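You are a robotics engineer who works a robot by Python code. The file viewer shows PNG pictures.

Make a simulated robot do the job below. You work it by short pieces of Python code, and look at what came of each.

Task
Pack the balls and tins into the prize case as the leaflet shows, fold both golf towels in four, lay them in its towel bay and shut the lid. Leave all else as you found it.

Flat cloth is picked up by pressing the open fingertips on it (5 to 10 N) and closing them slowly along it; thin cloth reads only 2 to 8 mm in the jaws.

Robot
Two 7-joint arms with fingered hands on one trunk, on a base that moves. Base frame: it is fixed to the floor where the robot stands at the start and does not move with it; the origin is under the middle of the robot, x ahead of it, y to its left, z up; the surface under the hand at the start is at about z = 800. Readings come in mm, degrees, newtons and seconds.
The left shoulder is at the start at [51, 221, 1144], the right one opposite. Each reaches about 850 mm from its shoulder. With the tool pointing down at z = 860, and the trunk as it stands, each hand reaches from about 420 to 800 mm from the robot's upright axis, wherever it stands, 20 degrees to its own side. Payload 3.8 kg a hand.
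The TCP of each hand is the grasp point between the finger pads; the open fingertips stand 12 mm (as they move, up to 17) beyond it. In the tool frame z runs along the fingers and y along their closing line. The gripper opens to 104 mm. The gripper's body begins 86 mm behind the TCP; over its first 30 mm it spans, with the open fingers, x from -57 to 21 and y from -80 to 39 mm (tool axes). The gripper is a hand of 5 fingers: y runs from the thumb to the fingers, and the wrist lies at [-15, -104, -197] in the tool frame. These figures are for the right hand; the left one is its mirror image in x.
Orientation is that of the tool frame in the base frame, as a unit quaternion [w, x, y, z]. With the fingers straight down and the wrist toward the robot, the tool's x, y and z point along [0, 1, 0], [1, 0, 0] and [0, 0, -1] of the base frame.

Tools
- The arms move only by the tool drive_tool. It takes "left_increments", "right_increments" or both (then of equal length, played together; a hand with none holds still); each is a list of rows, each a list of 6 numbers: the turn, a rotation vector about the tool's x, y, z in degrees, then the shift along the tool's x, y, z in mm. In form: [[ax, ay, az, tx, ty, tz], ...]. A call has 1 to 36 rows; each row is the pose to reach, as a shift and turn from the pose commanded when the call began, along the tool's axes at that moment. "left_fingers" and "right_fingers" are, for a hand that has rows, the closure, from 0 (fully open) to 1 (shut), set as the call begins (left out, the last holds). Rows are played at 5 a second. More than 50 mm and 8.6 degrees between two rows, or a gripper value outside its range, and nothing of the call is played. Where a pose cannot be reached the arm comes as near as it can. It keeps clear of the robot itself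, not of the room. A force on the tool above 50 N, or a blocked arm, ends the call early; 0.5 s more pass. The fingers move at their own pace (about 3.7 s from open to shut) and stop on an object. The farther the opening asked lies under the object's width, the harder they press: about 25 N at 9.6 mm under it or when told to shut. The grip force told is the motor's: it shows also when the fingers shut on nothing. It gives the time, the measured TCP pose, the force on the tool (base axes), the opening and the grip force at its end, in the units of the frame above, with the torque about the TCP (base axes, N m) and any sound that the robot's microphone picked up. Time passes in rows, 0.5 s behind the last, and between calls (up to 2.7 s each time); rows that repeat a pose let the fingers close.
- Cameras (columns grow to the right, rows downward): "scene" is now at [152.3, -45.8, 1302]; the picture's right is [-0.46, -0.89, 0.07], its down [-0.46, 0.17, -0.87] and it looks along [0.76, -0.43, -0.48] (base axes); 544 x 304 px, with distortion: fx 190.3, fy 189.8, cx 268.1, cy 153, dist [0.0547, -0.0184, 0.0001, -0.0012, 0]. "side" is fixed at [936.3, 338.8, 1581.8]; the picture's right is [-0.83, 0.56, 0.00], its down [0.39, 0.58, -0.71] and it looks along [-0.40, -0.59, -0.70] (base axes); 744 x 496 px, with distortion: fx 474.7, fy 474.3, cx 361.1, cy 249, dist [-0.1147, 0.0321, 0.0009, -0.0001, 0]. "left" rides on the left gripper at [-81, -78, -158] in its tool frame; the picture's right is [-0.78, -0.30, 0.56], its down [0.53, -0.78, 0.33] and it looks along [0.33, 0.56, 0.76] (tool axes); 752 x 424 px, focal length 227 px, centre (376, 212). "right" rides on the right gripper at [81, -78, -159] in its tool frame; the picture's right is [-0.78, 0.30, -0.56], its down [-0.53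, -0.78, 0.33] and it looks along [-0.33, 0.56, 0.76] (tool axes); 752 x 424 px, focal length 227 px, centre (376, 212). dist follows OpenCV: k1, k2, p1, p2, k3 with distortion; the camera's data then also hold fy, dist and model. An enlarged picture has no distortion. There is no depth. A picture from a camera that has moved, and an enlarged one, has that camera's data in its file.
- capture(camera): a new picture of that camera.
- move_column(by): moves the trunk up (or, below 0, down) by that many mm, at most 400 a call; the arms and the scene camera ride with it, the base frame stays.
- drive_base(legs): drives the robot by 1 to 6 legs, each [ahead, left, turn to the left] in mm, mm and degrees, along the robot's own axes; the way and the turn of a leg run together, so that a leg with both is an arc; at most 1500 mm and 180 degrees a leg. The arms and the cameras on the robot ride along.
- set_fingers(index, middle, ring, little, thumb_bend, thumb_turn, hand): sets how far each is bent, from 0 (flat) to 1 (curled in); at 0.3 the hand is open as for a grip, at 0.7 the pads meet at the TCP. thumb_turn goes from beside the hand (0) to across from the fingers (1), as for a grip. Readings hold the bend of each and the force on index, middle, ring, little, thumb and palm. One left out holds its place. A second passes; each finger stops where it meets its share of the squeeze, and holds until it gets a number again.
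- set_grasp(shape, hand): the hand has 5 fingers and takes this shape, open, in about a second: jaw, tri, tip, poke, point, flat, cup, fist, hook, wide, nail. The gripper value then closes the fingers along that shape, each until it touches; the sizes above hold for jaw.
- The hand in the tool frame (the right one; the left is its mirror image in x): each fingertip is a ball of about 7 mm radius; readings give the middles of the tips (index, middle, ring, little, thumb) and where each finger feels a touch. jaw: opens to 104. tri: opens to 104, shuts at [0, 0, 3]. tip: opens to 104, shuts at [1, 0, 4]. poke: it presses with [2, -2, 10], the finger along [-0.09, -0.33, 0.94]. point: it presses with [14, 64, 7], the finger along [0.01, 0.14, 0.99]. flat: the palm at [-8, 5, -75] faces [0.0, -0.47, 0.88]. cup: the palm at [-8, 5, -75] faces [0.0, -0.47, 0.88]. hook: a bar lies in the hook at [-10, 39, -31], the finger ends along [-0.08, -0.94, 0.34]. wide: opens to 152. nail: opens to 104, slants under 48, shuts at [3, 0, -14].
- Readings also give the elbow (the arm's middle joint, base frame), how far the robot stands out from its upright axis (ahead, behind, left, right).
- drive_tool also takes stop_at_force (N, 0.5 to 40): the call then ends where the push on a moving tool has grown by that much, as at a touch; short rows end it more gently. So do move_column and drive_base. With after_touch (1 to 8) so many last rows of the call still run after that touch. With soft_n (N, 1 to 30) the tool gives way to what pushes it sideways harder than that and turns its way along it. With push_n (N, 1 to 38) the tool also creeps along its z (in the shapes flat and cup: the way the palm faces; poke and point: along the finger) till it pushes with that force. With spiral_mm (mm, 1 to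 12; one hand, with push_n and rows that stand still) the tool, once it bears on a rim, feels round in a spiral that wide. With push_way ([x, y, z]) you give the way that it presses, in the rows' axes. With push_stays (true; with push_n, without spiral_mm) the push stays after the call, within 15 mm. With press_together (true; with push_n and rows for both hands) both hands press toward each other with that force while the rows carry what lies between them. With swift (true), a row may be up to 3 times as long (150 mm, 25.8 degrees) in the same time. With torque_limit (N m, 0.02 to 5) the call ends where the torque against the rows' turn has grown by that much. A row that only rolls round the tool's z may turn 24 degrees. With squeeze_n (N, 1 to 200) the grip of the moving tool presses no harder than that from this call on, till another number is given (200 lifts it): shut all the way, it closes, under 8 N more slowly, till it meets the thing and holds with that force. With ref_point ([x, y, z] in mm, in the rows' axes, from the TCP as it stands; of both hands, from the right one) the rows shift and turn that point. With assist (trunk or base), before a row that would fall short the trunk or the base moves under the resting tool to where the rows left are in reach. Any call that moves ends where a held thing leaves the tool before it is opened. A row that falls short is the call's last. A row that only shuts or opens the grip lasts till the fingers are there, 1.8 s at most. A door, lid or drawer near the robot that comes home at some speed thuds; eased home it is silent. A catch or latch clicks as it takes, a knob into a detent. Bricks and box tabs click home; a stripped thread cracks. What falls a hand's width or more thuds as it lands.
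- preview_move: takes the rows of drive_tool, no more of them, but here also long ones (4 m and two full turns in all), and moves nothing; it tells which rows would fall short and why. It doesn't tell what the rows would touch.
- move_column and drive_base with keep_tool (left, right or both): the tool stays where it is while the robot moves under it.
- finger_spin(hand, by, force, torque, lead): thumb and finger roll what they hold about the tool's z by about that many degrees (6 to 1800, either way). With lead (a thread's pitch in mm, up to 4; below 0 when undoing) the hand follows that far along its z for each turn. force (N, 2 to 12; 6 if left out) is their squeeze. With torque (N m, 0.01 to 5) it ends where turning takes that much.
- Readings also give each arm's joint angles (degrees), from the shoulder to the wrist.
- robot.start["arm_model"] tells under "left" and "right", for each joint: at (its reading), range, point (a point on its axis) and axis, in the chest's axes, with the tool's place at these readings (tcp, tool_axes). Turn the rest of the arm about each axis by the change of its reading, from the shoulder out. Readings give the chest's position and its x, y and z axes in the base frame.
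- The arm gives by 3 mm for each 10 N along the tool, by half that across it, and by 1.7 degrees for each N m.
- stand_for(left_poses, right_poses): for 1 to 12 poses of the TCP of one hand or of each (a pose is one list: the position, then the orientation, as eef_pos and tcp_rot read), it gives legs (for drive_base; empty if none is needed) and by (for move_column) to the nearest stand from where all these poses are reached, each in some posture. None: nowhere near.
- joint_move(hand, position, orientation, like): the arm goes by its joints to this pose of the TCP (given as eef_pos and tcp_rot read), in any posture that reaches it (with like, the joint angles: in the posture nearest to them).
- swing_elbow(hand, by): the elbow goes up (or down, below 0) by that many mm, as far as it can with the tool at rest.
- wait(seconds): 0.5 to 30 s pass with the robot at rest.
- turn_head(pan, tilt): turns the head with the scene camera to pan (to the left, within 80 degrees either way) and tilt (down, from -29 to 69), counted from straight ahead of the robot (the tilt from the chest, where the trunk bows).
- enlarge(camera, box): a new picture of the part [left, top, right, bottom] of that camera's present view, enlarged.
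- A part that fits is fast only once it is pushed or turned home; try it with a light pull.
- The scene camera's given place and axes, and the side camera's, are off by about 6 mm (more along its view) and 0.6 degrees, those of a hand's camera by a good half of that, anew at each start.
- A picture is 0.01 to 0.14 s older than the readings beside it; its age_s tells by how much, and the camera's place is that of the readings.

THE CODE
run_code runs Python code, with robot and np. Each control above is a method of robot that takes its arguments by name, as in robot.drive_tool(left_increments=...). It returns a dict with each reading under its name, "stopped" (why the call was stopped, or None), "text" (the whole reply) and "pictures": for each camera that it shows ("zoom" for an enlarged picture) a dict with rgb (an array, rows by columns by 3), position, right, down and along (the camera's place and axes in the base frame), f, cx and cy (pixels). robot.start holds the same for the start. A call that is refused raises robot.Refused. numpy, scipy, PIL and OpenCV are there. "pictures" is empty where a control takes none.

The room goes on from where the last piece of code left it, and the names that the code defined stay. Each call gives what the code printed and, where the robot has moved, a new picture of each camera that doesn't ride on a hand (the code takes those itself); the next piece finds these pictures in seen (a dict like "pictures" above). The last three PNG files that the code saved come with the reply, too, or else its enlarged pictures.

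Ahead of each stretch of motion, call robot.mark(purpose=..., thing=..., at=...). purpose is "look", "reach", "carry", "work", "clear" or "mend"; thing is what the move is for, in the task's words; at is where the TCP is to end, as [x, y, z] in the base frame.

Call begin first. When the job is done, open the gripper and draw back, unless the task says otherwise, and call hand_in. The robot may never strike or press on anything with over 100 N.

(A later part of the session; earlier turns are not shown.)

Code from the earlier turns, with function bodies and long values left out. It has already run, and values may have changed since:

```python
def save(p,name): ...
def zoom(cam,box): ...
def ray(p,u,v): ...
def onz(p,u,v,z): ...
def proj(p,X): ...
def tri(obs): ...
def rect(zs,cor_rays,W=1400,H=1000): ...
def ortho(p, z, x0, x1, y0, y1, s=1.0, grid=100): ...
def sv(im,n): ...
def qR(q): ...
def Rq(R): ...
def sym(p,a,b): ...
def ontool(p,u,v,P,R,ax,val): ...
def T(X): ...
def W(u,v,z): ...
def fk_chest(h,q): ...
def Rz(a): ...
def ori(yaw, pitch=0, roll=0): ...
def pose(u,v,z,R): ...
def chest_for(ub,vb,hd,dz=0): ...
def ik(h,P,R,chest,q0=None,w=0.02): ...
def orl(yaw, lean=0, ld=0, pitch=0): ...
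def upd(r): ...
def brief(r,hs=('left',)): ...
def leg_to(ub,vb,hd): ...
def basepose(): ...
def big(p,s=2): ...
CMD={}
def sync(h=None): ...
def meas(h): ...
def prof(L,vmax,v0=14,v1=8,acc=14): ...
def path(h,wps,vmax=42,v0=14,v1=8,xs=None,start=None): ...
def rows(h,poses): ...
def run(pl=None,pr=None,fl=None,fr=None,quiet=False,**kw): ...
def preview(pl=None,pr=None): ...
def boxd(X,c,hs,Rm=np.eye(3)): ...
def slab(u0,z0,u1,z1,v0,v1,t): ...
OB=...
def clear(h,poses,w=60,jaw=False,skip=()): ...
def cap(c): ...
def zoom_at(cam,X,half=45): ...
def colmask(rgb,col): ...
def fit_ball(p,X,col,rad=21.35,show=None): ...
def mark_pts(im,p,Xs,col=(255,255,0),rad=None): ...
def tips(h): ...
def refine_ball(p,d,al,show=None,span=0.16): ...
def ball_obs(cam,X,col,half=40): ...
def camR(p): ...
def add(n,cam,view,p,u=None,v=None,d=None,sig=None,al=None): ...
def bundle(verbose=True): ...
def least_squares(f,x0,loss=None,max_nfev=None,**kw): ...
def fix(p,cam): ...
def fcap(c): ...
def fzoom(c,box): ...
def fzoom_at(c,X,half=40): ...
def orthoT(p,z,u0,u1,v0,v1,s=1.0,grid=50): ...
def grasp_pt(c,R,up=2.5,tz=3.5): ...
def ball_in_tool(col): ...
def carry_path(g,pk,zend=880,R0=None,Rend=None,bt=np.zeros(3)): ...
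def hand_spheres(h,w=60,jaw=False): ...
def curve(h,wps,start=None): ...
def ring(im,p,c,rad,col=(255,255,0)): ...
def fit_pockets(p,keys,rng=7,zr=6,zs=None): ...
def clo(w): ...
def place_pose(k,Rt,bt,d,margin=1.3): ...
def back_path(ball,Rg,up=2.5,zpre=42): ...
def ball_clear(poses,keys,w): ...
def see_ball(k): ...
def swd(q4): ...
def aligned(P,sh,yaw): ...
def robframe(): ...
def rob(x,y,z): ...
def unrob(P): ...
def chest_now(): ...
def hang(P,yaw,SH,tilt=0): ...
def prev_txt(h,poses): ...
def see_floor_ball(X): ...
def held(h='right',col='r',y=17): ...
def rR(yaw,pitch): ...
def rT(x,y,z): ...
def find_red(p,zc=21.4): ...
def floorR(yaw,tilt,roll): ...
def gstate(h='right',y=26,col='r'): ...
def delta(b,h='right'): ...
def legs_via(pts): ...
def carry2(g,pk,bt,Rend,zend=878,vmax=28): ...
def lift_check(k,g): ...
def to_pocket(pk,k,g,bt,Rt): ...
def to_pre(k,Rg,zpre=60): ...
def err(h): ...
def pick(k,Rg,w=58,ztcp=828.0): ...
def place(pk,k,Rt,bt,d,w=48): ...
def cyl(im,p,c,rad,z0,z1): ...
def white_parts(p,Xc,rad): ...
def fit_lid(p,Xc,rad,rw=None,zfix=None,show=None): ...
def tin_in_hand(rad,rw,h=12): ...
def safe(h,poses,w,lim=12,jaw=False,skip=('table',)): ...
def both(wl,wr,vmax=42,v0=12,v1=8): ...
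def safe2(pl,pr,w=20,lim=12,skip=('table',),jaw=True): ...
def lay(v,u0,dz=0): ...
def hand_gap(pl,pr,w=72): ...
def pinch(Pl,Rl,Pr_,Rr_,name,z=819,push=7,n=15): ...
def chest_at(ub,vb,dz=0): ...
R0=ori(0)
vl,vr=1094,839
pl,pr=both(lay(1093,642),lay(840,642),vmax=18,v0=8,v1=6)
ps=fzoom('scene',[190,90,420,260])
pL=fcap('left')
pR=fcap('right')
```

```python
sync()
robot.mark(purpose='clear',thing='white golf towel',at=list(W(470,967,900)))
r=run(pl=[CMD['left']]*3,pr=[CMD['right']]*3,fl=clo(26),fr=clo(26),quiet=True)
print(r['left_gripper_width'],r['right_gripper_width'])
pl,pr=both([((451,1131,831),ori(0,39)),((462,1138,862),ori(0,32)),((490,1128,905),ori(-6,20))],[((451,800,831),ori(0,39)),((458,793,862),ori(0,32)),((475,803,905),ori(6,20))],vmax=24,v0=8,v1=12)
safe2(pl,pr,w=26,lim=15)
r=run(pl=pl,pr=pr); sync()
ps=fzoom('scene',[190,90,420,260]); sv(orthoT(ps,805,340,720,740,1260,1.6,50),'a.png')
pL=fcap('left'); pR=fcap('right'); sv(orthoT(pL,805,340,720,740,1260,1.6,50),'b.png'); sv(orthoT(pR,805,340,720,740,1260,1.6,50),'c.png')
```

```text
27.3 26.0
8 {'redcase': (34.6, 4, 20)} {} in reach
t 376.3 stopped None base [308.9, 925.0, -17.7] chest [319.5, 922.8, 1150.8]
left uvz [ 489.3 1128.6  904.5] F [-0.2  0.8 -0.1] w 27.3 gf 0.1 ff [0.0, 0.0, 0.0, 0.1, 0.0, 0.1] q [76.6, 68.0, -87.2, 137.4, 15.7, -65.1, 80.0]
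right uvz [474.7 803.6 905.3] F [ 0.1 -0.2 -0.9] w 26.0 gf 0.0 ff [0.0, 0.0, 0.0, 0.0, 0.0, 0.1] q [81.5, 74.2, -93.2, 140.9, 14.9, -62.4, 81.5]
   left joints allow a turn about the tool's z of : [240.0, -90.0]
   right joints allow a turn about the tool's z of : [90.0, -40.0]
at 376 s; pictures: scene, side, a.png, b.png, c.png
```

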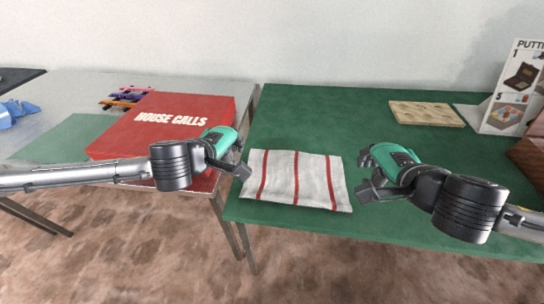

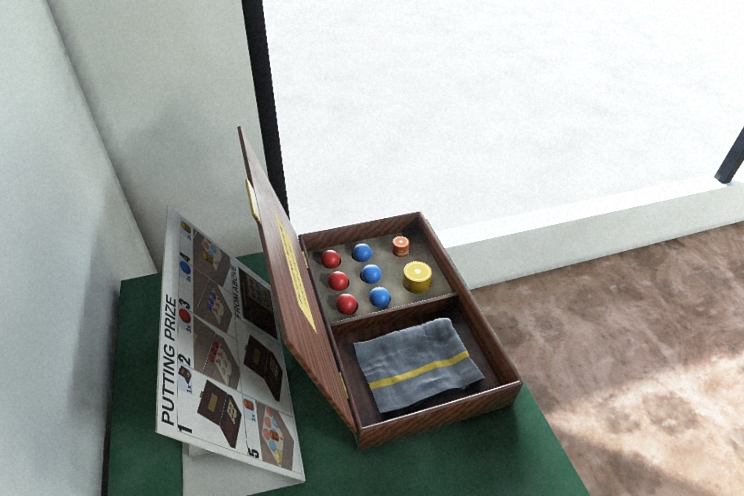

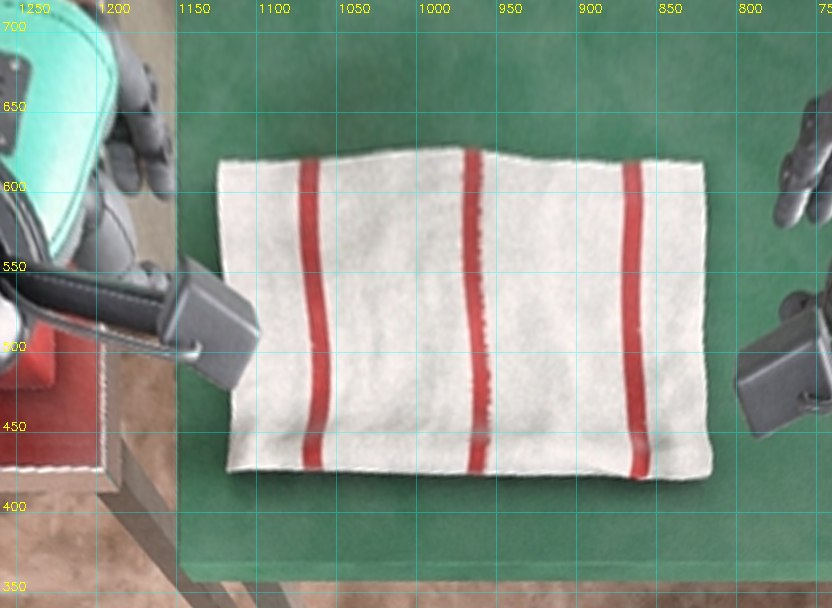

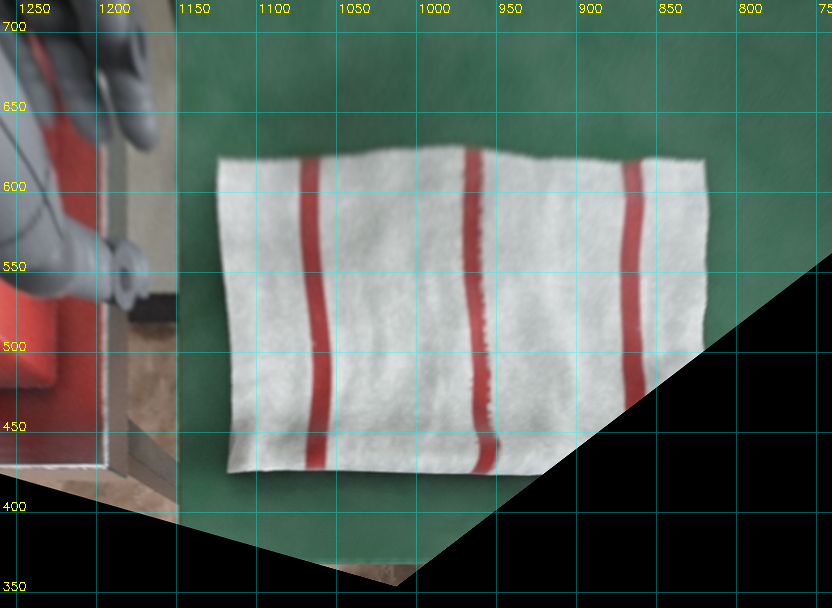

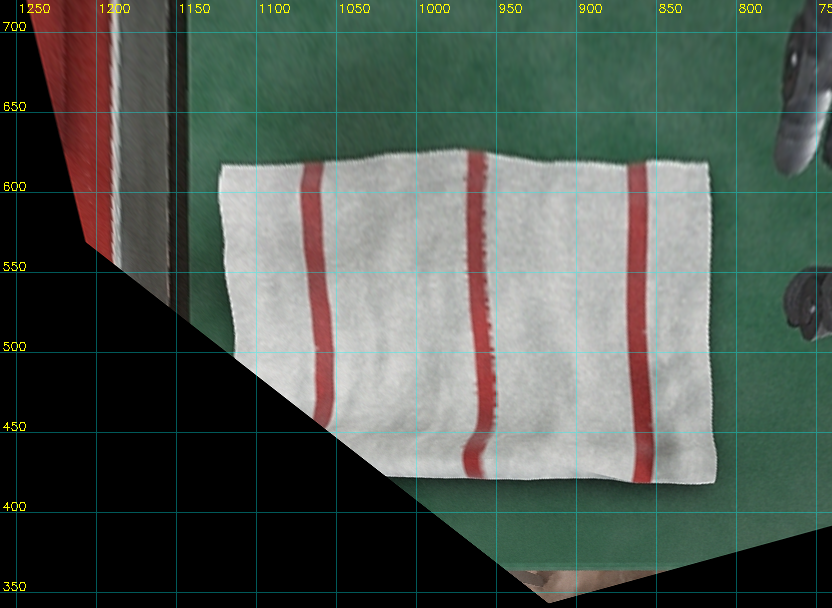

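```python
sync()
wl=[((560,1055,900),ori(-48,8)),((583,978,868),ori(-86)),((584,971,837),ori(-90))]
wr=[((468,868,898),ori(48,10)),((449,958,868),ori(86)),((447,967,837),ori(90))]
pl,pr=both(wl,wr,vmax=42,v0=14,v1=8)
print(hand_gap(pl,pr))
safe2(pl,pr,w=72,lim=15)
print(clear('left',pl,72,True),clear('right',pr,72,True))
robot.mark(purpose='reach',thing='white golf towel',at=list(W(515,969,835)))
r=run(pl=pl,pr=pr,fl=clo(72),fr=clo(72))
print(err('left'),err('right'))
pL=fcap('left'); pR=fcap('right'); save(pL,'b.png'); save(pR,'c.png')
```

```text
(np.float64(50.7), (np.int64(6), np.int64(5)))
15 {} {} in reach
{'table': (26.0, 14, 10)} {'table': (26.0, 14, 10)}
t 379.8 stopped None base [308.9, 925.0, -17.7] chest [319.3, 922.8, 1152.7]
left uvz [585.1 971.3 837.4] F [-0.2  0.2 -0.2] w 71.9 gf 0.0 ff [0.0, 0.0, 0.0, 0.0, 0.0, 0.0] q [84.2, 20.0, -86.3, 61.4, 110.5, -60.2, -58.5]
right uvz [447.2 967.2 836.5] F [-0.4 -0.2 -0.3] w 72.5 gf 0.0 ff [0.0, 0.0, 0.0, 0.1, 0.0, 0.0] q [87.9, 41.0, -96.5, 103.7, 100.3, -47.0, -35.5]
   left joints allow a turn about the tool's z of : [30.0, -100.0]
   right joints allow a turn about the tool's z of : [180.0, -100.0]
[-1.1 -0.3 -0.4] [-0.2 -0.2  0.5]
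at 380 s; pictures: scene, side, b.png, c.png
```

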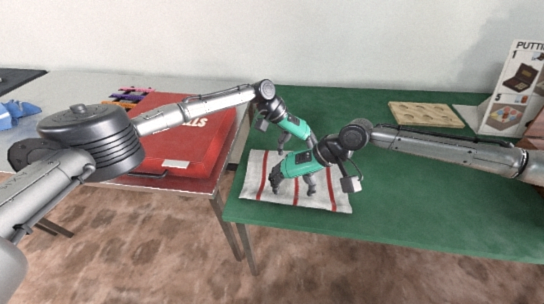

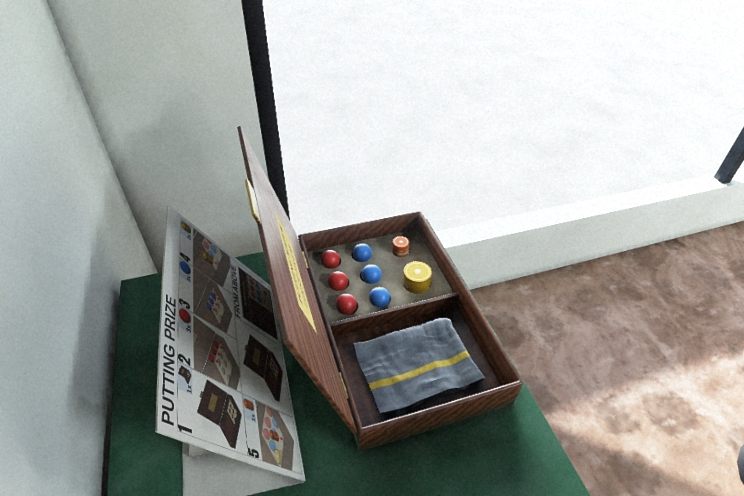

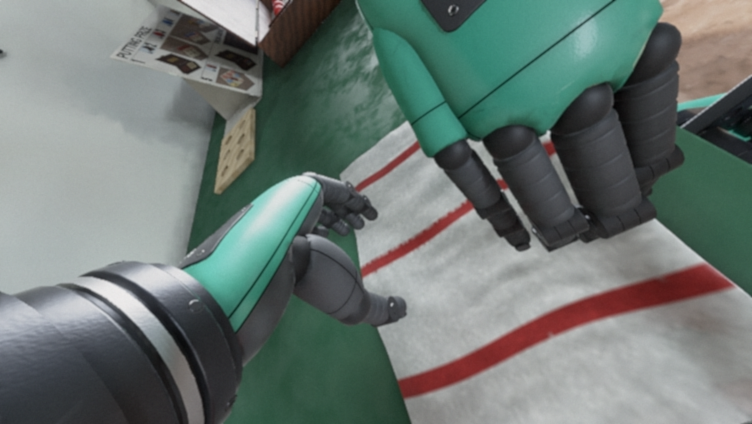

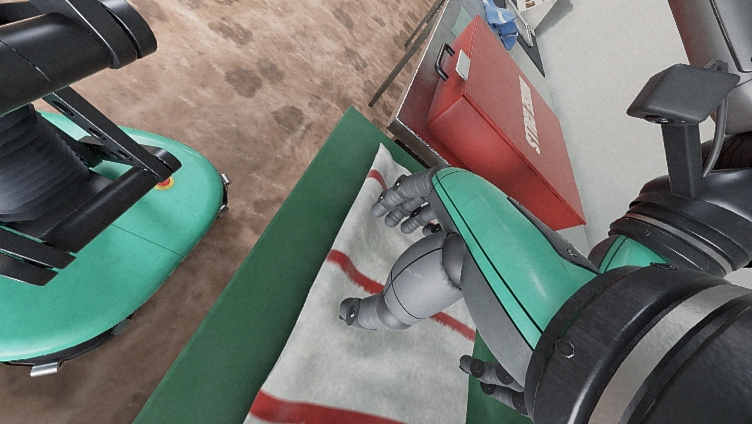

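```python
pinch((584,971),ori(-90),(447,967),ori(90),'white golf towel, second fold',z=820)
pL=fcap('left'); pR=fcap('right'); save(pL,'b.png'); save(pR,'c.png')
ps=fzoom('scene',[220,120,380,240]); save(ps,'a.png')
```

```text
left resync, off by [ 1.1 -0.5 -5.9]
right resync, off by [-0.3  0.4 -6.4]
t 381.6 stopped None base [308.9, 925.0, -17.7] chest [317.6, 923.3, 1152.9]
left uvz [584.  970.3 813.7] F [-0.1  1.1  5.4] w 71.9 gf 0.0 ff [0.0, 0.0, 0.1, 0.0, 0.1, 0.0] q [81.5, 18.9, -85.9, 59.1, 109.7, -58.7, -60.8]
right uvz [446.5 967.2 812.1] F [-0.7 -1.6  5.3] w 72.5 gf 0.0 ff [0.1, 0.0, 0.0, 0.0, 0.1, 0.0] q [84.9, 40.3, -97.1, 101.9, 98.8, -44.7, -37.2]
   left_mean force : [-0.01, 0.63, 1.64]
   right_mean force : [-1.02, -0.59, 1.78]
   left joints allow a turn about the tool's z of : [30.0, -100.0]
   right joints allow a turn about the tool's z of : [180.0, -100.0]
left resync, off by [-0.2 -1.   1.4]
right resync, off by [ 0.8 -0.8  0.2]
t 388.3 stopped None base [308.9, 925.0, -17.7] chest [317.8, 923.1, 1152.7]
left uvz [583.7 969.2 815.1] F [0.1 0.3 7.1] w 0.0 gf 24.8 ff [0.0, 0.0, 0.0, 0.0, 0.1, 0.0] q [81.7, 18.9, -85.9, 59.4, 109.5, -58.8, -60.3]
right uvz [447.3 966.4 812.3] F [-0.2 -1.6  5.4] w 0.0 gf 25.3 ff [0.1, 0.0, 0.0, 0.1, 0.1, 0.0] q [85.0, 40.2, -97.0, 101.8, 98.5, -45.3, -36.9]
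   left_mean force : [0.2, -0.07, 6.98]
   right_mean force : [-1.0, -1.64, 6.9]
   left joints allow a turn about the tool's z of : [30.0, -100.0]
   right joints allow a turn about the tool's z of : [180.0, -100.0]
[[-8.6, 6.0, 5.1], [9.9, 6.1, 3.0], [27.1, -0.3, 0.6], [42.0, 1.1, -12.1], [-1.6, -8.9, 4.1]] [[4.9, 1.1, 4.4], [-8.4, 1.1, 3.1], [-27.1, -0.6, 0.2], [-43.1, 41.8, -11.6], [-0.1, -13.0, 3.1]]
at 388 s; pictures: scene, side, b.png, c.png, a.png
```

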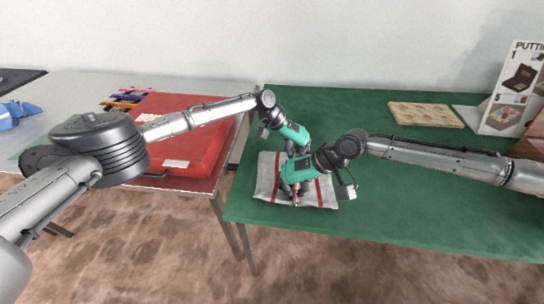

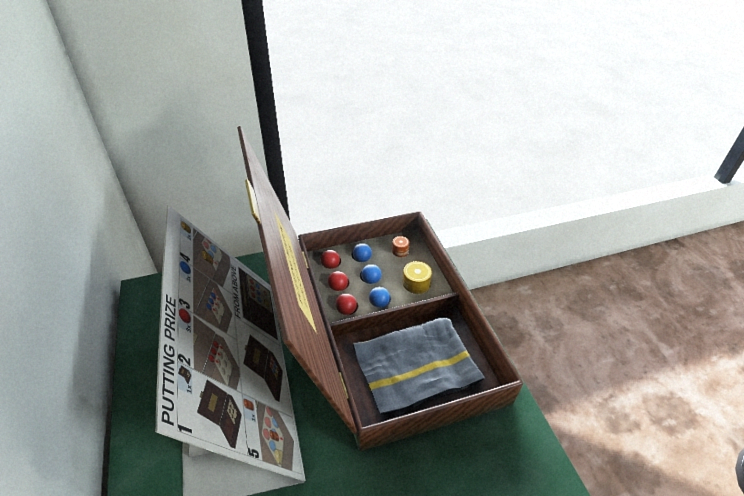

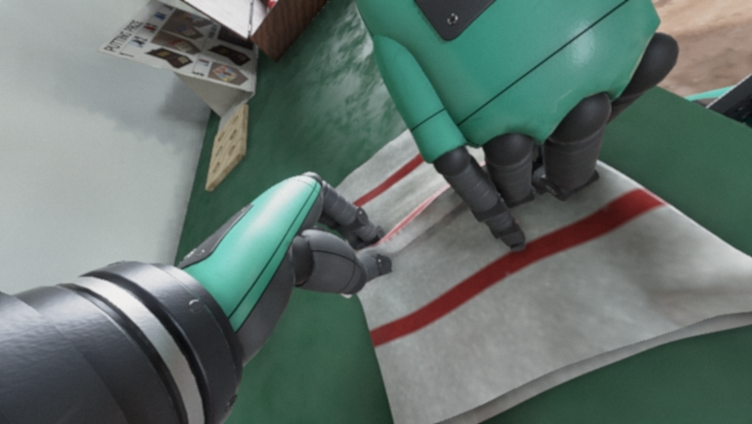

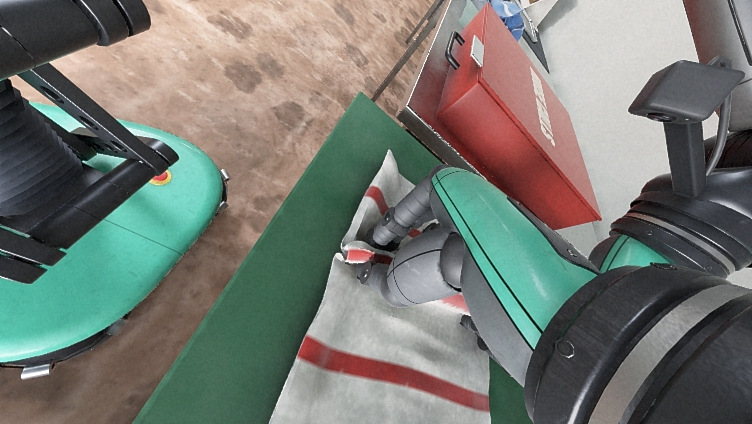

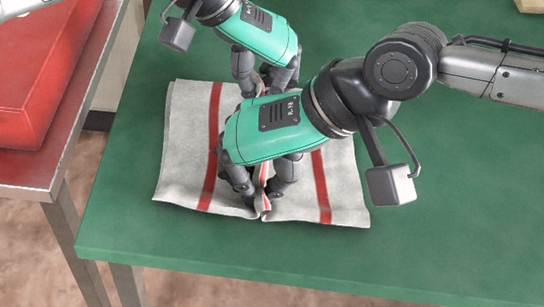

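```python
sync()
pl,pr=both([((585,969,880),ori(-90)),((592,969,1044),ori(-90,-3))],[((449,967,878),ori(90)),((456,969,1044),ori(90,8))],vmax=22,v0=6,v1=8)
safe2(pl,pr,w=10)
robot.mark(purpose='work',thing='white golf towel, second fold',at=list(W(524,969,1040)))
r=run(pl=pl,pr=pr); sync()
ps=fzoom('scene',[245,85,355,195]); save(ps,'a.png')
pL=fcap('left'); pR=fcap('right'); save(pL,'b.png'); save(pR,'c.png')
```

```text
12 {} {} in reach
t 391.6 stopped None base [308.9, 925.0, -17.7] chest [319.5, 922.8, 1152.1]
left uvz [ 591.6  969.4 1039.1] F [-0.7  0.4 -0.5] w 0.0 gf 25.1 ff [0.0, 0.1, 0.1, 0.0, 0.0, 0.0] q [103.3, 17.0, -80.9, 58.7, 113.7, -78.6, -48.5]
right uvz [ 456.5  968.8 1040.3] F [-0.4 -0.4 -0.6] w 0.0 gf 24.8 ff [0.0, 0.1, 0.0, 0.0, 0.0, 0.1] q [99.6, 44.7, -79.6, 105.0, 117.4, -61.7, -33.1]
   left joints allow a turn about the tool's z of : [20.0, -110.0]
   right joints allow a turn about the tool's z of : [220.0, -140.0]
at 392 s; pictures: scene, side, a.png, b.png, c.png
```

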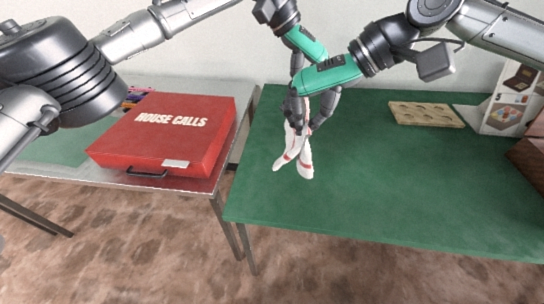

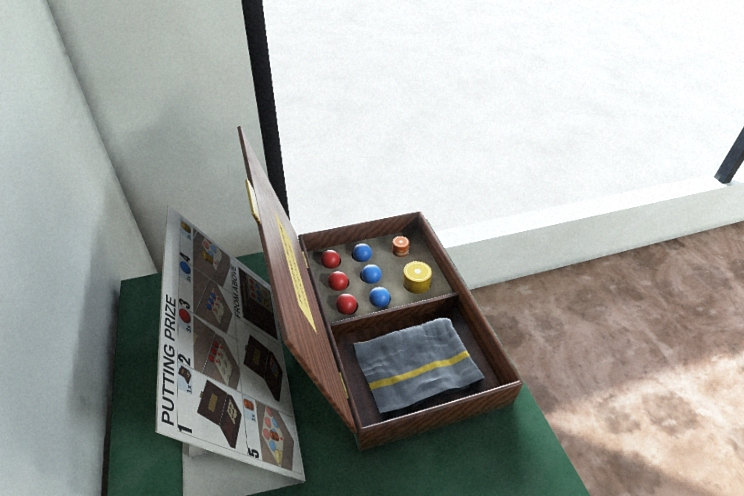

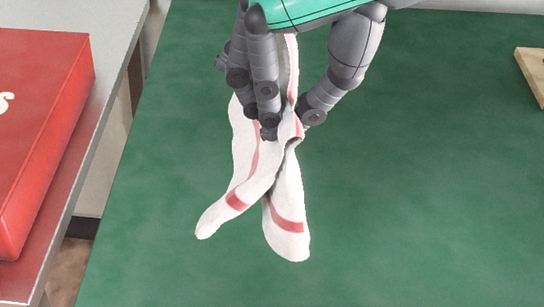

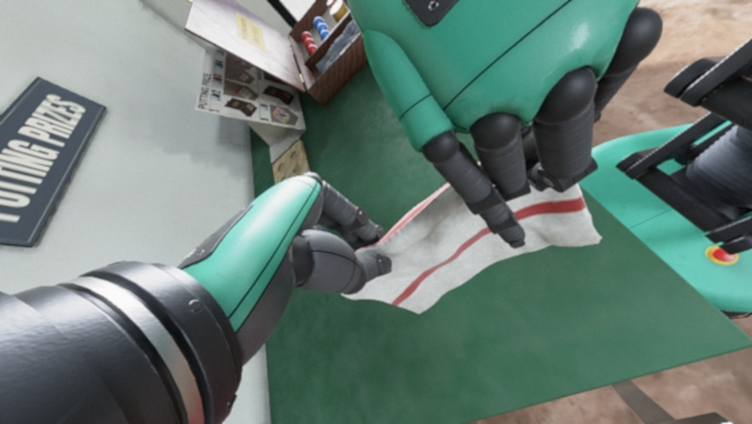

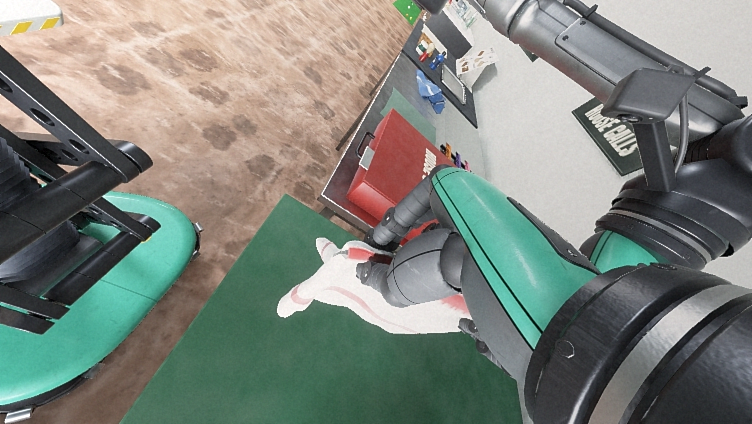

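```python
for a,b in [((200,238),(318,238)),((298,261),(281,317))]:
    X,e=tri([(ps,*a),(pR,*b)]); print(T(X),e)
leg=leg_to(44,243,0); print(leg)
robot.mark(purpose='carry',thing='white golf towel',at=list(W(555,237,1040)))
r=upd(robot.drive_base(legs=[leg])); sync(); brief(r,('left','right')); print(basepose())
ps=fzoom('scene',[235,95,365,225]); save(ps,'a.png')
pL=fcap('left'); pR=fcap('right'); save(pL,'b.png'); save(pR,'c.png')
```

```text
[ 434.  1020.5  932.3] [0.4, 0.4]
[445.5 933.8 895.8] [3.3, 3.3]
[32.01645887800347, -732.1772793368011, -0.10000000000000142]
t 396.5 stopped None base [108.8, 213.2, -18.1] chest [122.0, 208.8, 1152.0]
left uvz [ 621.7  225.2 1038.8] F [-0.5  0.4 -0.3] w 0.0 gf 24.7 ff [0.1, 0.0, 0.0, 0.1, 0.0, 0.1] q [103.2, 17.0, -81.0, 58.7, 113.7, -78.6, -48.5]
right uvz [ 486.5  225.5 1039.3] F [-0.1 -0.4 -0.9] w 0.0 gf 24.7 ff [0.1, 0.0, 0.0, 0.0, 0.0, 0.0] q [99.5, 44.7, -79.6, 105.1, 117.3, -61.6, -33.1]
(np.float64(38.417438912210564), np.float64(236.25363571260985), np.float64(-0.3000000000000007))
at 397 s; pictures: scene, side, a.png, b.png, c.png
```

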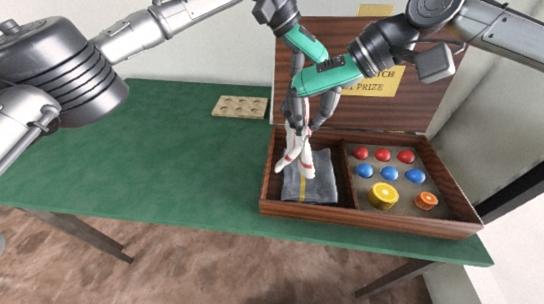

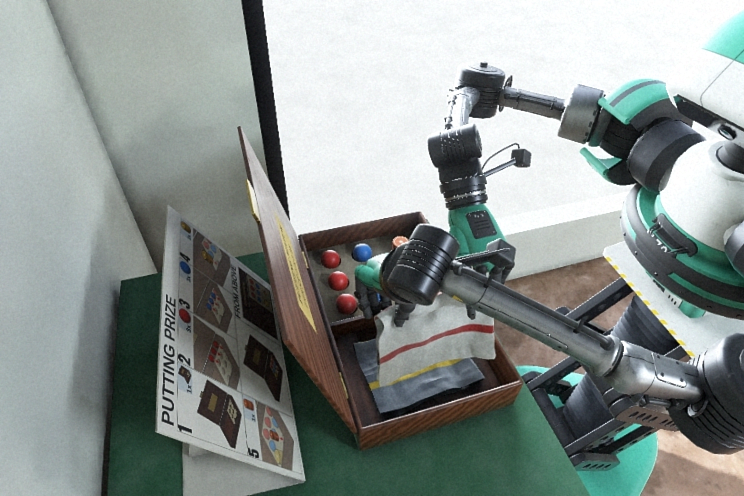

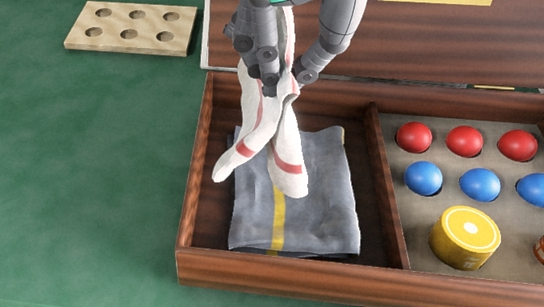

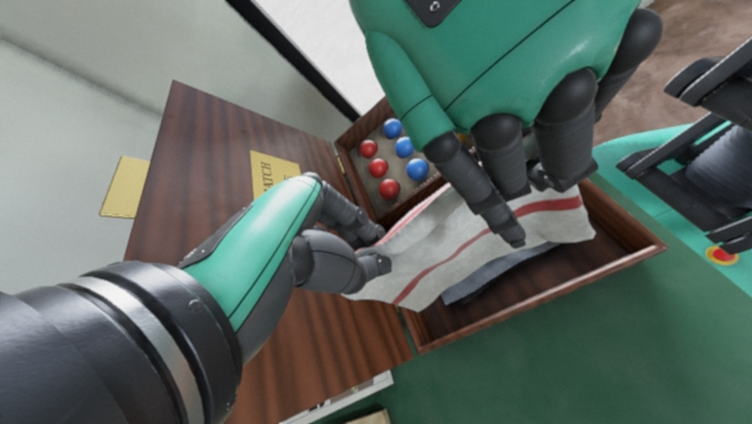

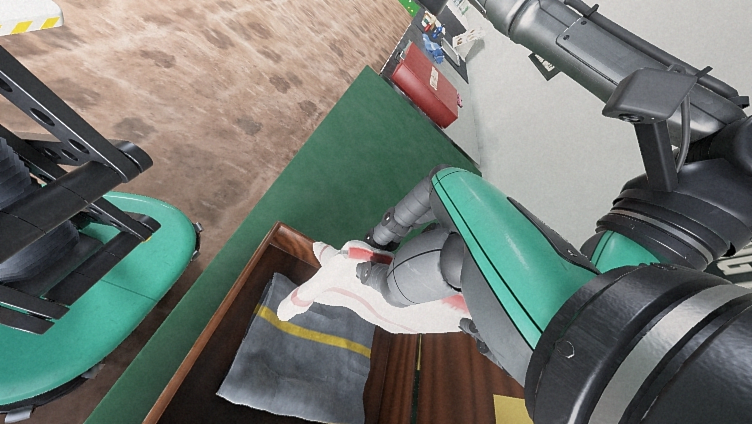

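```python
for n,a,b in [('grey NR',(359,252),(218,395)),('grey NL',(229,247),(273,272)),('rim NL',(177,250),(278,222)),('white L',(216,181),(315,242)),('white R',(300,197),(281,320))]:
    X,e=tri([(ps,*a),(pR,*b)]); print(n,T(X),e)
p=fzoom('side',[300,260,540,460]); save(p,'b.png')
for n,a,b in [('white L near',(216,181),(594,238))]:
    X,e=tri([(ps,*a),(pL,*b)]); print(n,T(X),e)
```

```text
grey NR [463.6 112.  826.2] [2.2, 2.2]
grey NL [449.7 254.1 829.7] [2.1, 2.1]
rim NL [415.6 304.9 872.8] [1.3, 1.3]
white L [463.5 272.7 929.4] [0.1, 0.1]
white R [474.6 186.5 899.8] [2.1, 2.1]
white L near [467.7 274.3 923.6] [1.3, 1.3]
at 398 s; pictures: b.png
```

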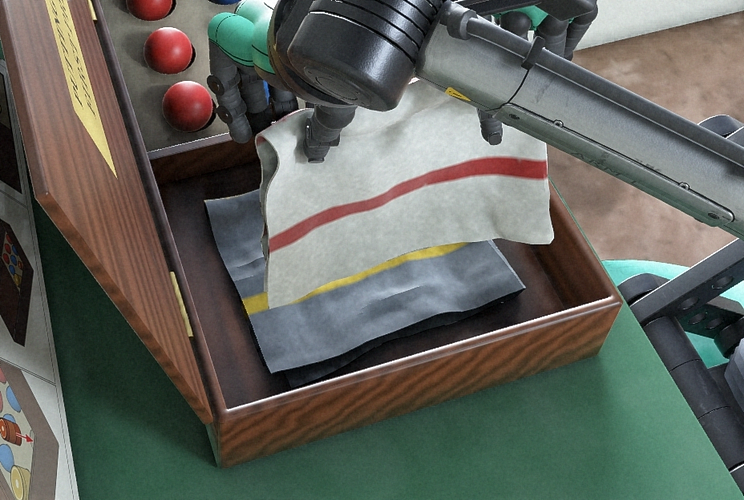

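```python
sync()
pl,pr=both([((622,226,1000),ori(-90,-4)),((622,243,980),ori(-90,-8)),((622,284,978),ori(-90,-14))],[((487,226,1000),ori(90,9)),((487,243,980),ori(90,15)),((487,284,978),ori(90,24))],vmax=20,v0=8,v1=6)
safe2(pl,pr,w=10)
robot.mark(purpose='carry',thing='white golf towel',at=list(W(555,146,855)))
r=run(pl=pl,pr=pr)
ps=fzoom('scene',[225,120,335,220]); save(ps,'a.png')
pR=fcap('right'); save(pR,'c.png')
p=fzoom('side',[300,260,540,460]); save(p,'b.png')
```

```text
8 {} {} in reach
t 399.8 stopped None base [108.8, 213.2, -18.1] chest [122.3, 209.4, 1151.6]
left uvz [621.5 284.9 977.8] F [-0.4 -0.2 -0.5] w 0.0 gf 24.7 ff [0.1, 0.1, 0.0, 0.0, 0.0, 0.1] q [101.7, 21.8, -87.3, 63.7, 108.2, -79.5, -48.4]
right uvz [486.8 284.9 978.1] F [-0.1 -0.3 -1.4] w 0.0 gf 25.1 ff [0.0, 0.0, 0.0, 0.0, 0.0, 0.0] q [84.3, 42.8, -78.7, 105.6, 118.5, -43.4, -44.4]
   left joints allow a turn about the tool's z of : [30.0, -120.0]
   right joints allow a turn about the tool's z of : [20.0, -150.0]
at 400 s; pictures: scene, side, a.png, c.png, b.png
```

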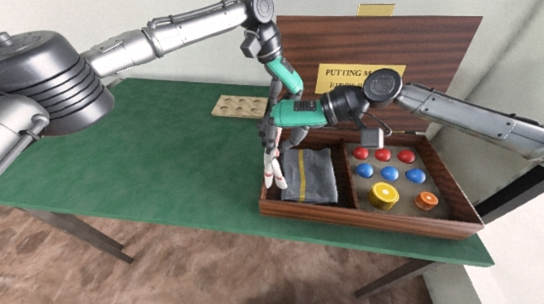

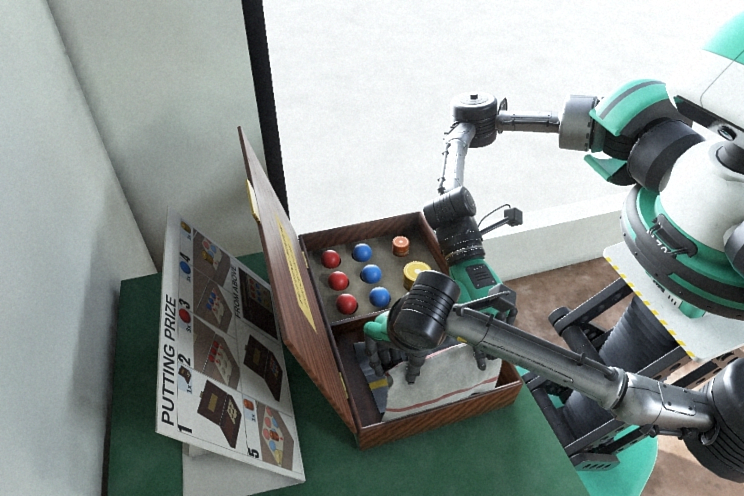

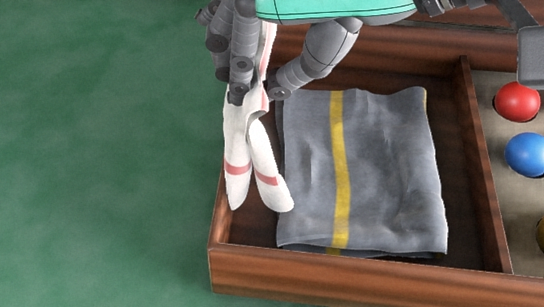

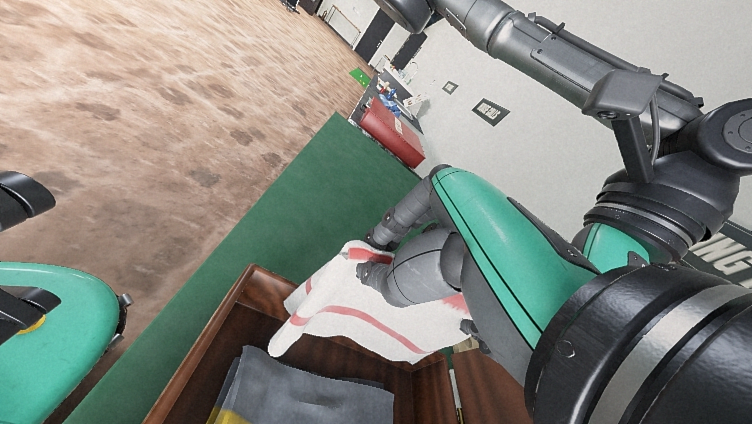

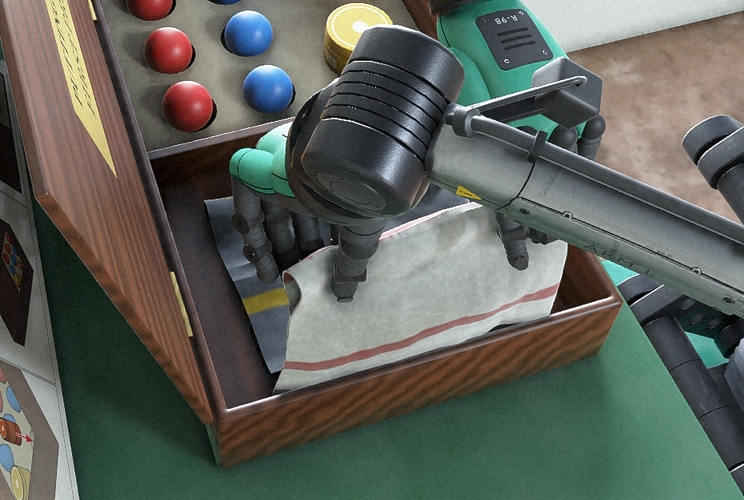

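```python
for n,a,b in [('white L',(233,209),(287,308)),('white R',(285,211),(272,355))]:
    X,e=tri([(ps,*a),(pR,*b)]); print(n,T(X),e)
```

```text
white L [475.6 296.4 837.1] [0.9, 0.9]
white R [480.5 250.3 833.4] [2.0, 2.0]
at 400 s; pictures: none, as the robot has not moved
```

```python
sync()
wp=[(272,971),(238,962),(183,915),(136,855)]
pl,pr=both([((622,v,z),ori(-90,a)) for (v,z),a in zip(wp,(-14,-14,-13,-12))],[((487,v,z),ori(90,24)) for v,z in wp],vmax=17,v0=8,v1=5)
safe2(pl,pr,w=10,lim=10)
robot.mark(purpose='carry',thing='white golf towel',at=list(W(555,136,855)))
r=run(pl=pl,pr=pr)
ps=fzoom('scene',[255,130,375,220]); save(ps,'a.png')
p=fzoom('side',[300,260,540,460]); save(p,'b.png')
pL=fcap('left'); save(pL,'c.png')
```

```text
13 {'lid': (30.9, 12, 20), 'wallB': (28.0, 12, 20), 'divider': (19.2, 12, 11), 'balls': (16.7, 12, 11)} {'wallF': (37.0, 11, 9), 'divider': (27.1, 12, 15)} in reach
t 403.4 stopped None base [108.8, 213.2, -18.1] chest [121.7, 209.4, 1152.8]
left uvz [621.9 136.1 855.5] F [-0.2  0.4 -0.1] w 0.0 gf 24.7 ff [0.0, 0.0, 0.0, 0.1, 0.1, 0.0] q [90.0, -5.9, -89.7, 36.3, 103.6, -67.7, -51.9]
right uvz [486.9 135.7 854.9] F [-0.7 -0.3 -0.6] w 0.0 gf 24.6 ff [0.0, 0.1, 0.0, 0.0, 0.0, 0.1] q [63.5, 59.7, -72.6, 100.7, 130.8, -50.9, -77.9]
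   left joints allow a turn about the tool's z of : [0.0, -120.0]
   right joints allow a turn about the tool's z of : [30.0, -130.0]
at 403 s; pictures: scene, side, a.png, b.png, c.png
```

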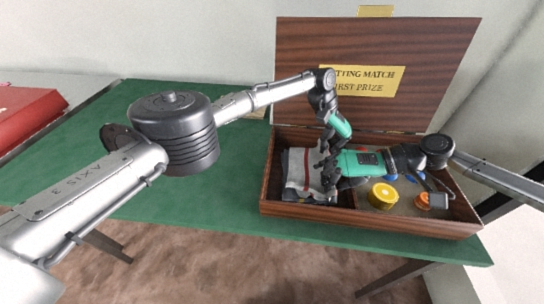

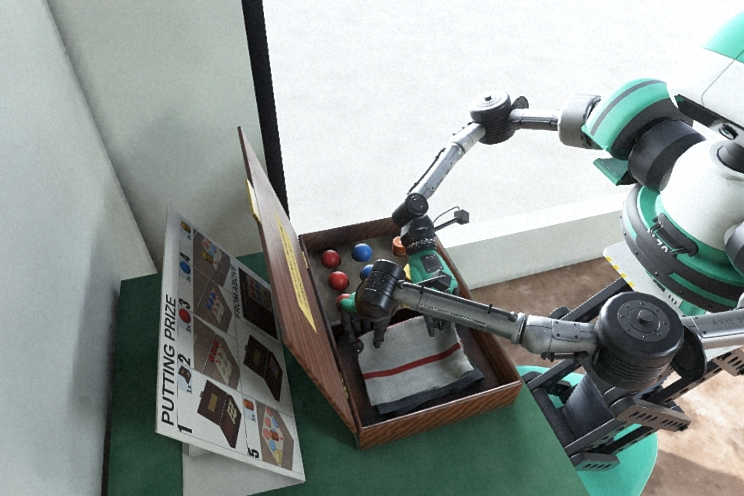

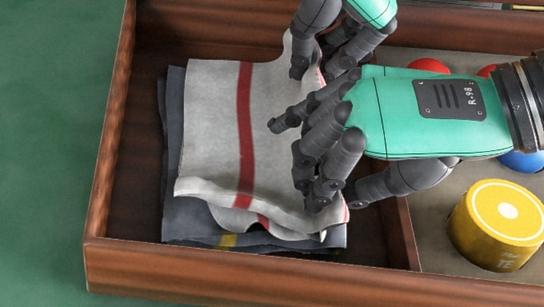

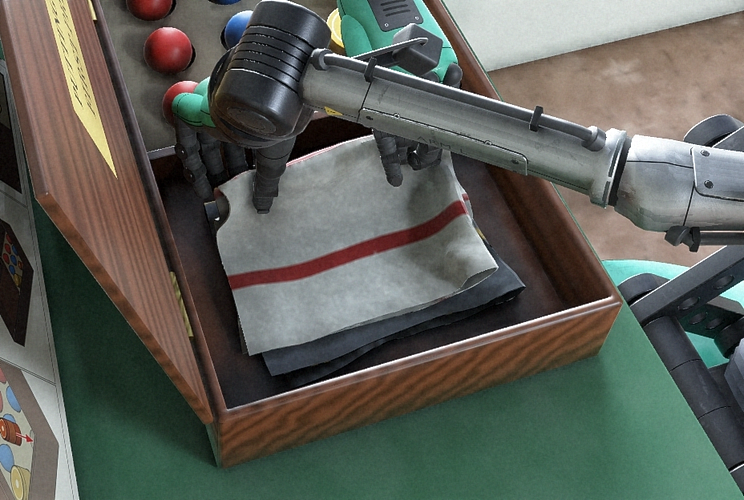

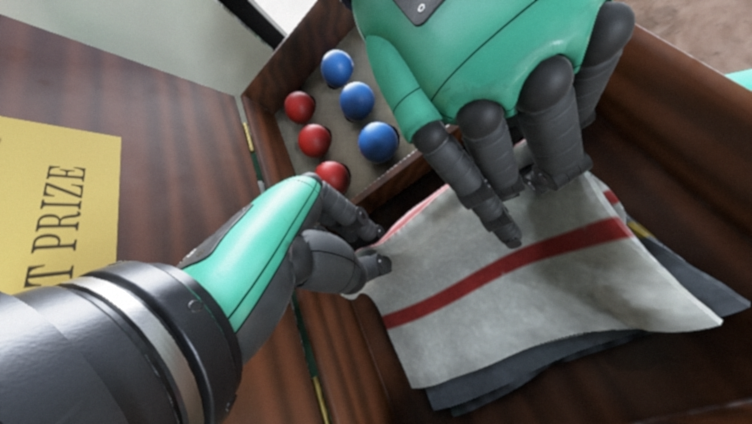

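```python
ps=fzoom('scene',[280,168,350,212]); save(ps,'a.png')
pR=fcap('right'); save(pR,'c.png')
pz=fzoom('right',[230,190,450,360]); save(pz,'b.png')
```

```text
at 403 s; pictures: a.png, c.png, b.png
```

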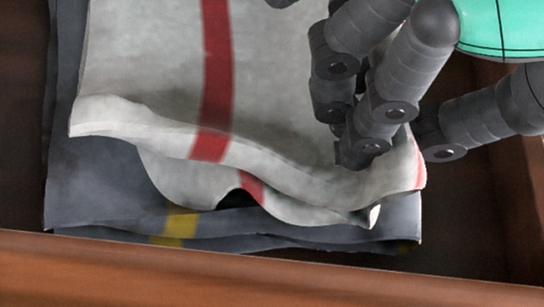

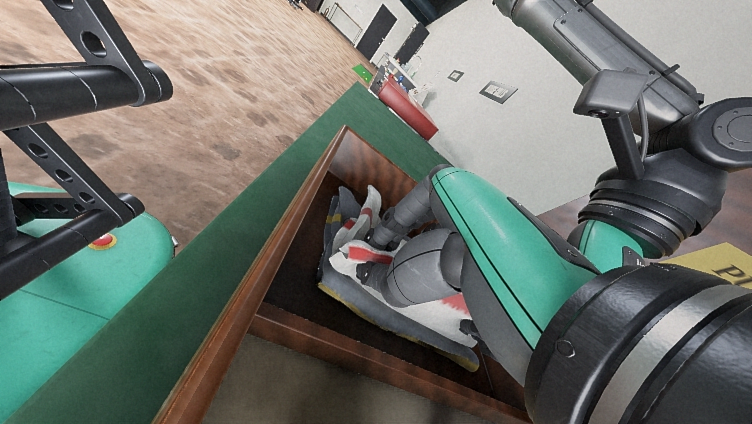

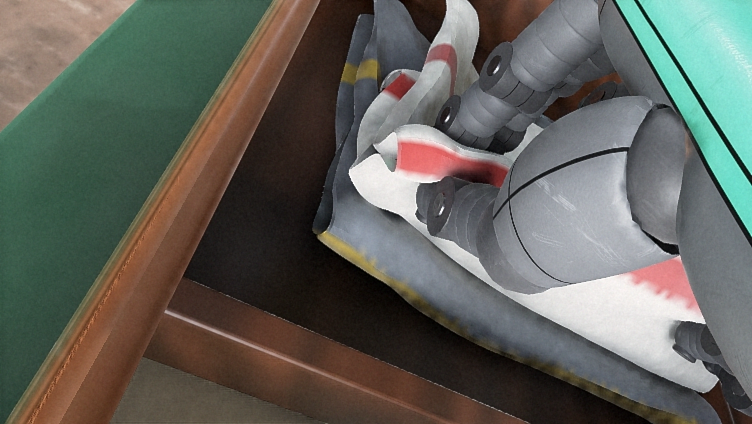

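```python
print('top corner',T(tri([(ps,71,134),(pz,455,-2)])[0]),tri([(ps,71,134),(pR,370,185)]),T(tri([(ps,71,134),(pL,722,322)])[0]))
for n,a,z in [('bot corner',(165,196),832),('bot edge',(138,150),832),('arch foot1',(210,208),830),('arch foot2',(275,218),830),('near fold',(372,226),835),('grey NL',(45,228),828)]:
    print(n,T(onz(ps,*a,z)))
print('arch top',T(tri([(ps,240,187),(pz,402,72)])[0]))
pL=fcap('left'); p=fzoom('side',[340,300,510,420]); save(p,'b.png')
for v,z in ((136,855),(126,857),(120,860),(116,862)):
  for w in (6,26): print(v,z,w,clear('left',[(W(622,v,z),ori(-90,-10))],w,True,('table',)),clear('right',[(W(487,v,z),ori(90,24))],w,True,('table',)))
```

```text
top corner [481.2 247.4 848.6] (array([529.8,  89.8, 852.5]), [0.8, 0.8]) [477.  247.5 851.1]
bot corner [466.4 210.1 832. ]
bot edge [485.6 221.  832. ]
arch foot1 [464.5 193.1 830. ]
arch foot2 [463.3 169.  830. ]
near fold [461.3 134.7 835. ]
grey NL [449.6 254.1 828. ]
arch top [468.3 183.2 840.2]
136 855 6 {'lid': (31.3, 0, 20), 'wallB': (28.5, 0, 19), 'divider': (21.6, 0, 11), 'balls': (19.2, 0, 11)} {'wallF': (37.0, 0, 9), 'divider': (28.5, 0, 15)}
136 855 26 {'lid': (31.1, 0, 20), 'wallB': (28.3, 0, 20), 'divider': (16.1, 0, 12), 'balls': (15.8, 0, 11)} {'wallF': (37.0, 0, 9), 'divider': (21.5, 0, 15)}
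126 857 6 {'lid': (31.8, 0, 20), 'wallB': (28.5, 0, 19), 'divider': (15.7, 0, 12), 'balls': (14.6, 0, 11)} {'wallF': (37.0, 0, 9), 'divider': (20.4, 0, 15), 'tinY': (38.9, 0, 16)}
126 857 26 {'lid': (31.6, 0, 20), 'wallB': (28.5, 0, 19), 'divider': (7.6, 0, 12), 'balls': (12.3, 0, 11)} {'wallF': (37.0, 0, 9), 'divider': (13.5, 0, 15), 'tinY': (35.5, 0, 16)}
120 860 6 {'lid': (32.7, 0, 20), 'wallB': (28.5, 0, 19), 'divider': (12.2, 0, 12), 'balls': (15.4, 0, 11)} {'wallF': (37.0, 0, 9), 'divider': (17.5, 0, 15), 'tinY': (36.5, 0, 16)}
120 860 26 {'lid': (32.5, 0, 20), 'wallB': (28.5, 0, 19), 'divider': (5.3, 0, 12), 'balls': (10.2, 0, 12)} {'wallF': (37.0, 0, 9), 'divider': (11.0, 0, 15), 'tinY': (33.2, 0, 16)}
116 862 6 {'lid': (33.2, 0, 20), 'wallB': (28.5, 0, 19), 'divider': (10.7, 0, 12), 'balls': (15.1, 0, 12)} {'wallF': (37.0, 0, 9), 'divider': (16.2, 0, 15), 'tinY': (35.3, 0, 16)}
116 862 26 {'lid': (33.0, 0, 20), 'wallB': (28.5, 0, 19), 'divider': (5.4, 0, 12), 'balls': (6.6, 0, 12)} {'wallF': (37.2, 0, 9), 'divider': (10.3, 0, 15), 'tinY': (32.2, 0, 16)}
at 403 s; pictures: b.png
```

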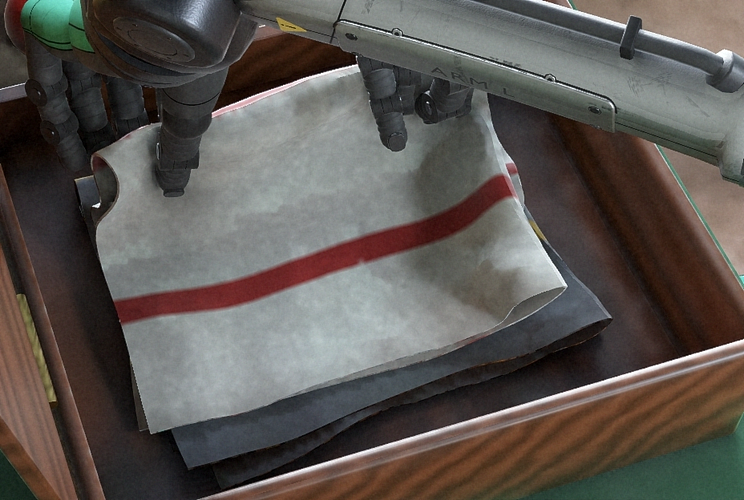

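```python
sync()
wp=[(178,915),(232,1005),(300,1038),(348,1022),(354,965)]
al=(-12,-10,-10,-12,-14); ar=(24,20,20,22,24)
pl,pr=both([((621,v,z),ori(-90,a)) for (v,z),a in zip(wp,al)],[((485,v,z),ori(90,a)) for (v,z),a in zip(wp,ar)],vmax=26,v0=8,v1=8)
safe2(pl,pr,w=10,lim=10)
robot.mark(purpose='mend',thing='white golf towel',at=list(W(553,354,965)))
r=run(pl=pl,pr=pr)
ps=fzoom('scene',[195,110,345,220]); save(ps,'a.png')
p=fzoom('side',[300,270,540,490]); save(p,'b.png')
pR=fcap('right'); save(pR,'c.png')
```

```text
16 {'lid': (34.2, 0, 19), 'wallB': (28.9, 0, 19), 'divider': (33.0, 0, 11), 'balls': (30.8, 0, 11)} {'wallF': (36.7, 0, 9), 'divider': (39.3, 0, 15)} in reach
t 407.1 stopped None base [108.7, 213.2, -18.1] chest [122.1, 209.2, 1152.1]
left uvz [622.5 354.  963.9] F [-2.8  0.2  0. ] w 0.0 gf 25.2 ff [0.0, 0.1, 0.1, 0.0, 0.1, 0.0] q [99.6, 31.0, -86.5, 67.4, 108.7, -80.7, -54.2]
right uvz [485.3 354.2 966.8] F [ 2.1 -0.3 -0.9] w 0.0 gf 25.0 ff [0.0, 0.1, 0.1, 0.0, 0.0, 0.0] q [84.9, 31.5, -81.6, 100.4, 111.8, -38.7, -37.9]
   left joints allow a turn about the tool's z of : [40.0, -130.0]
   right joints allow a turn about the tool's z of : [10.0, -150.0]
at 407 s; pictures: scene, side, a.png, b.png, c.png
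```

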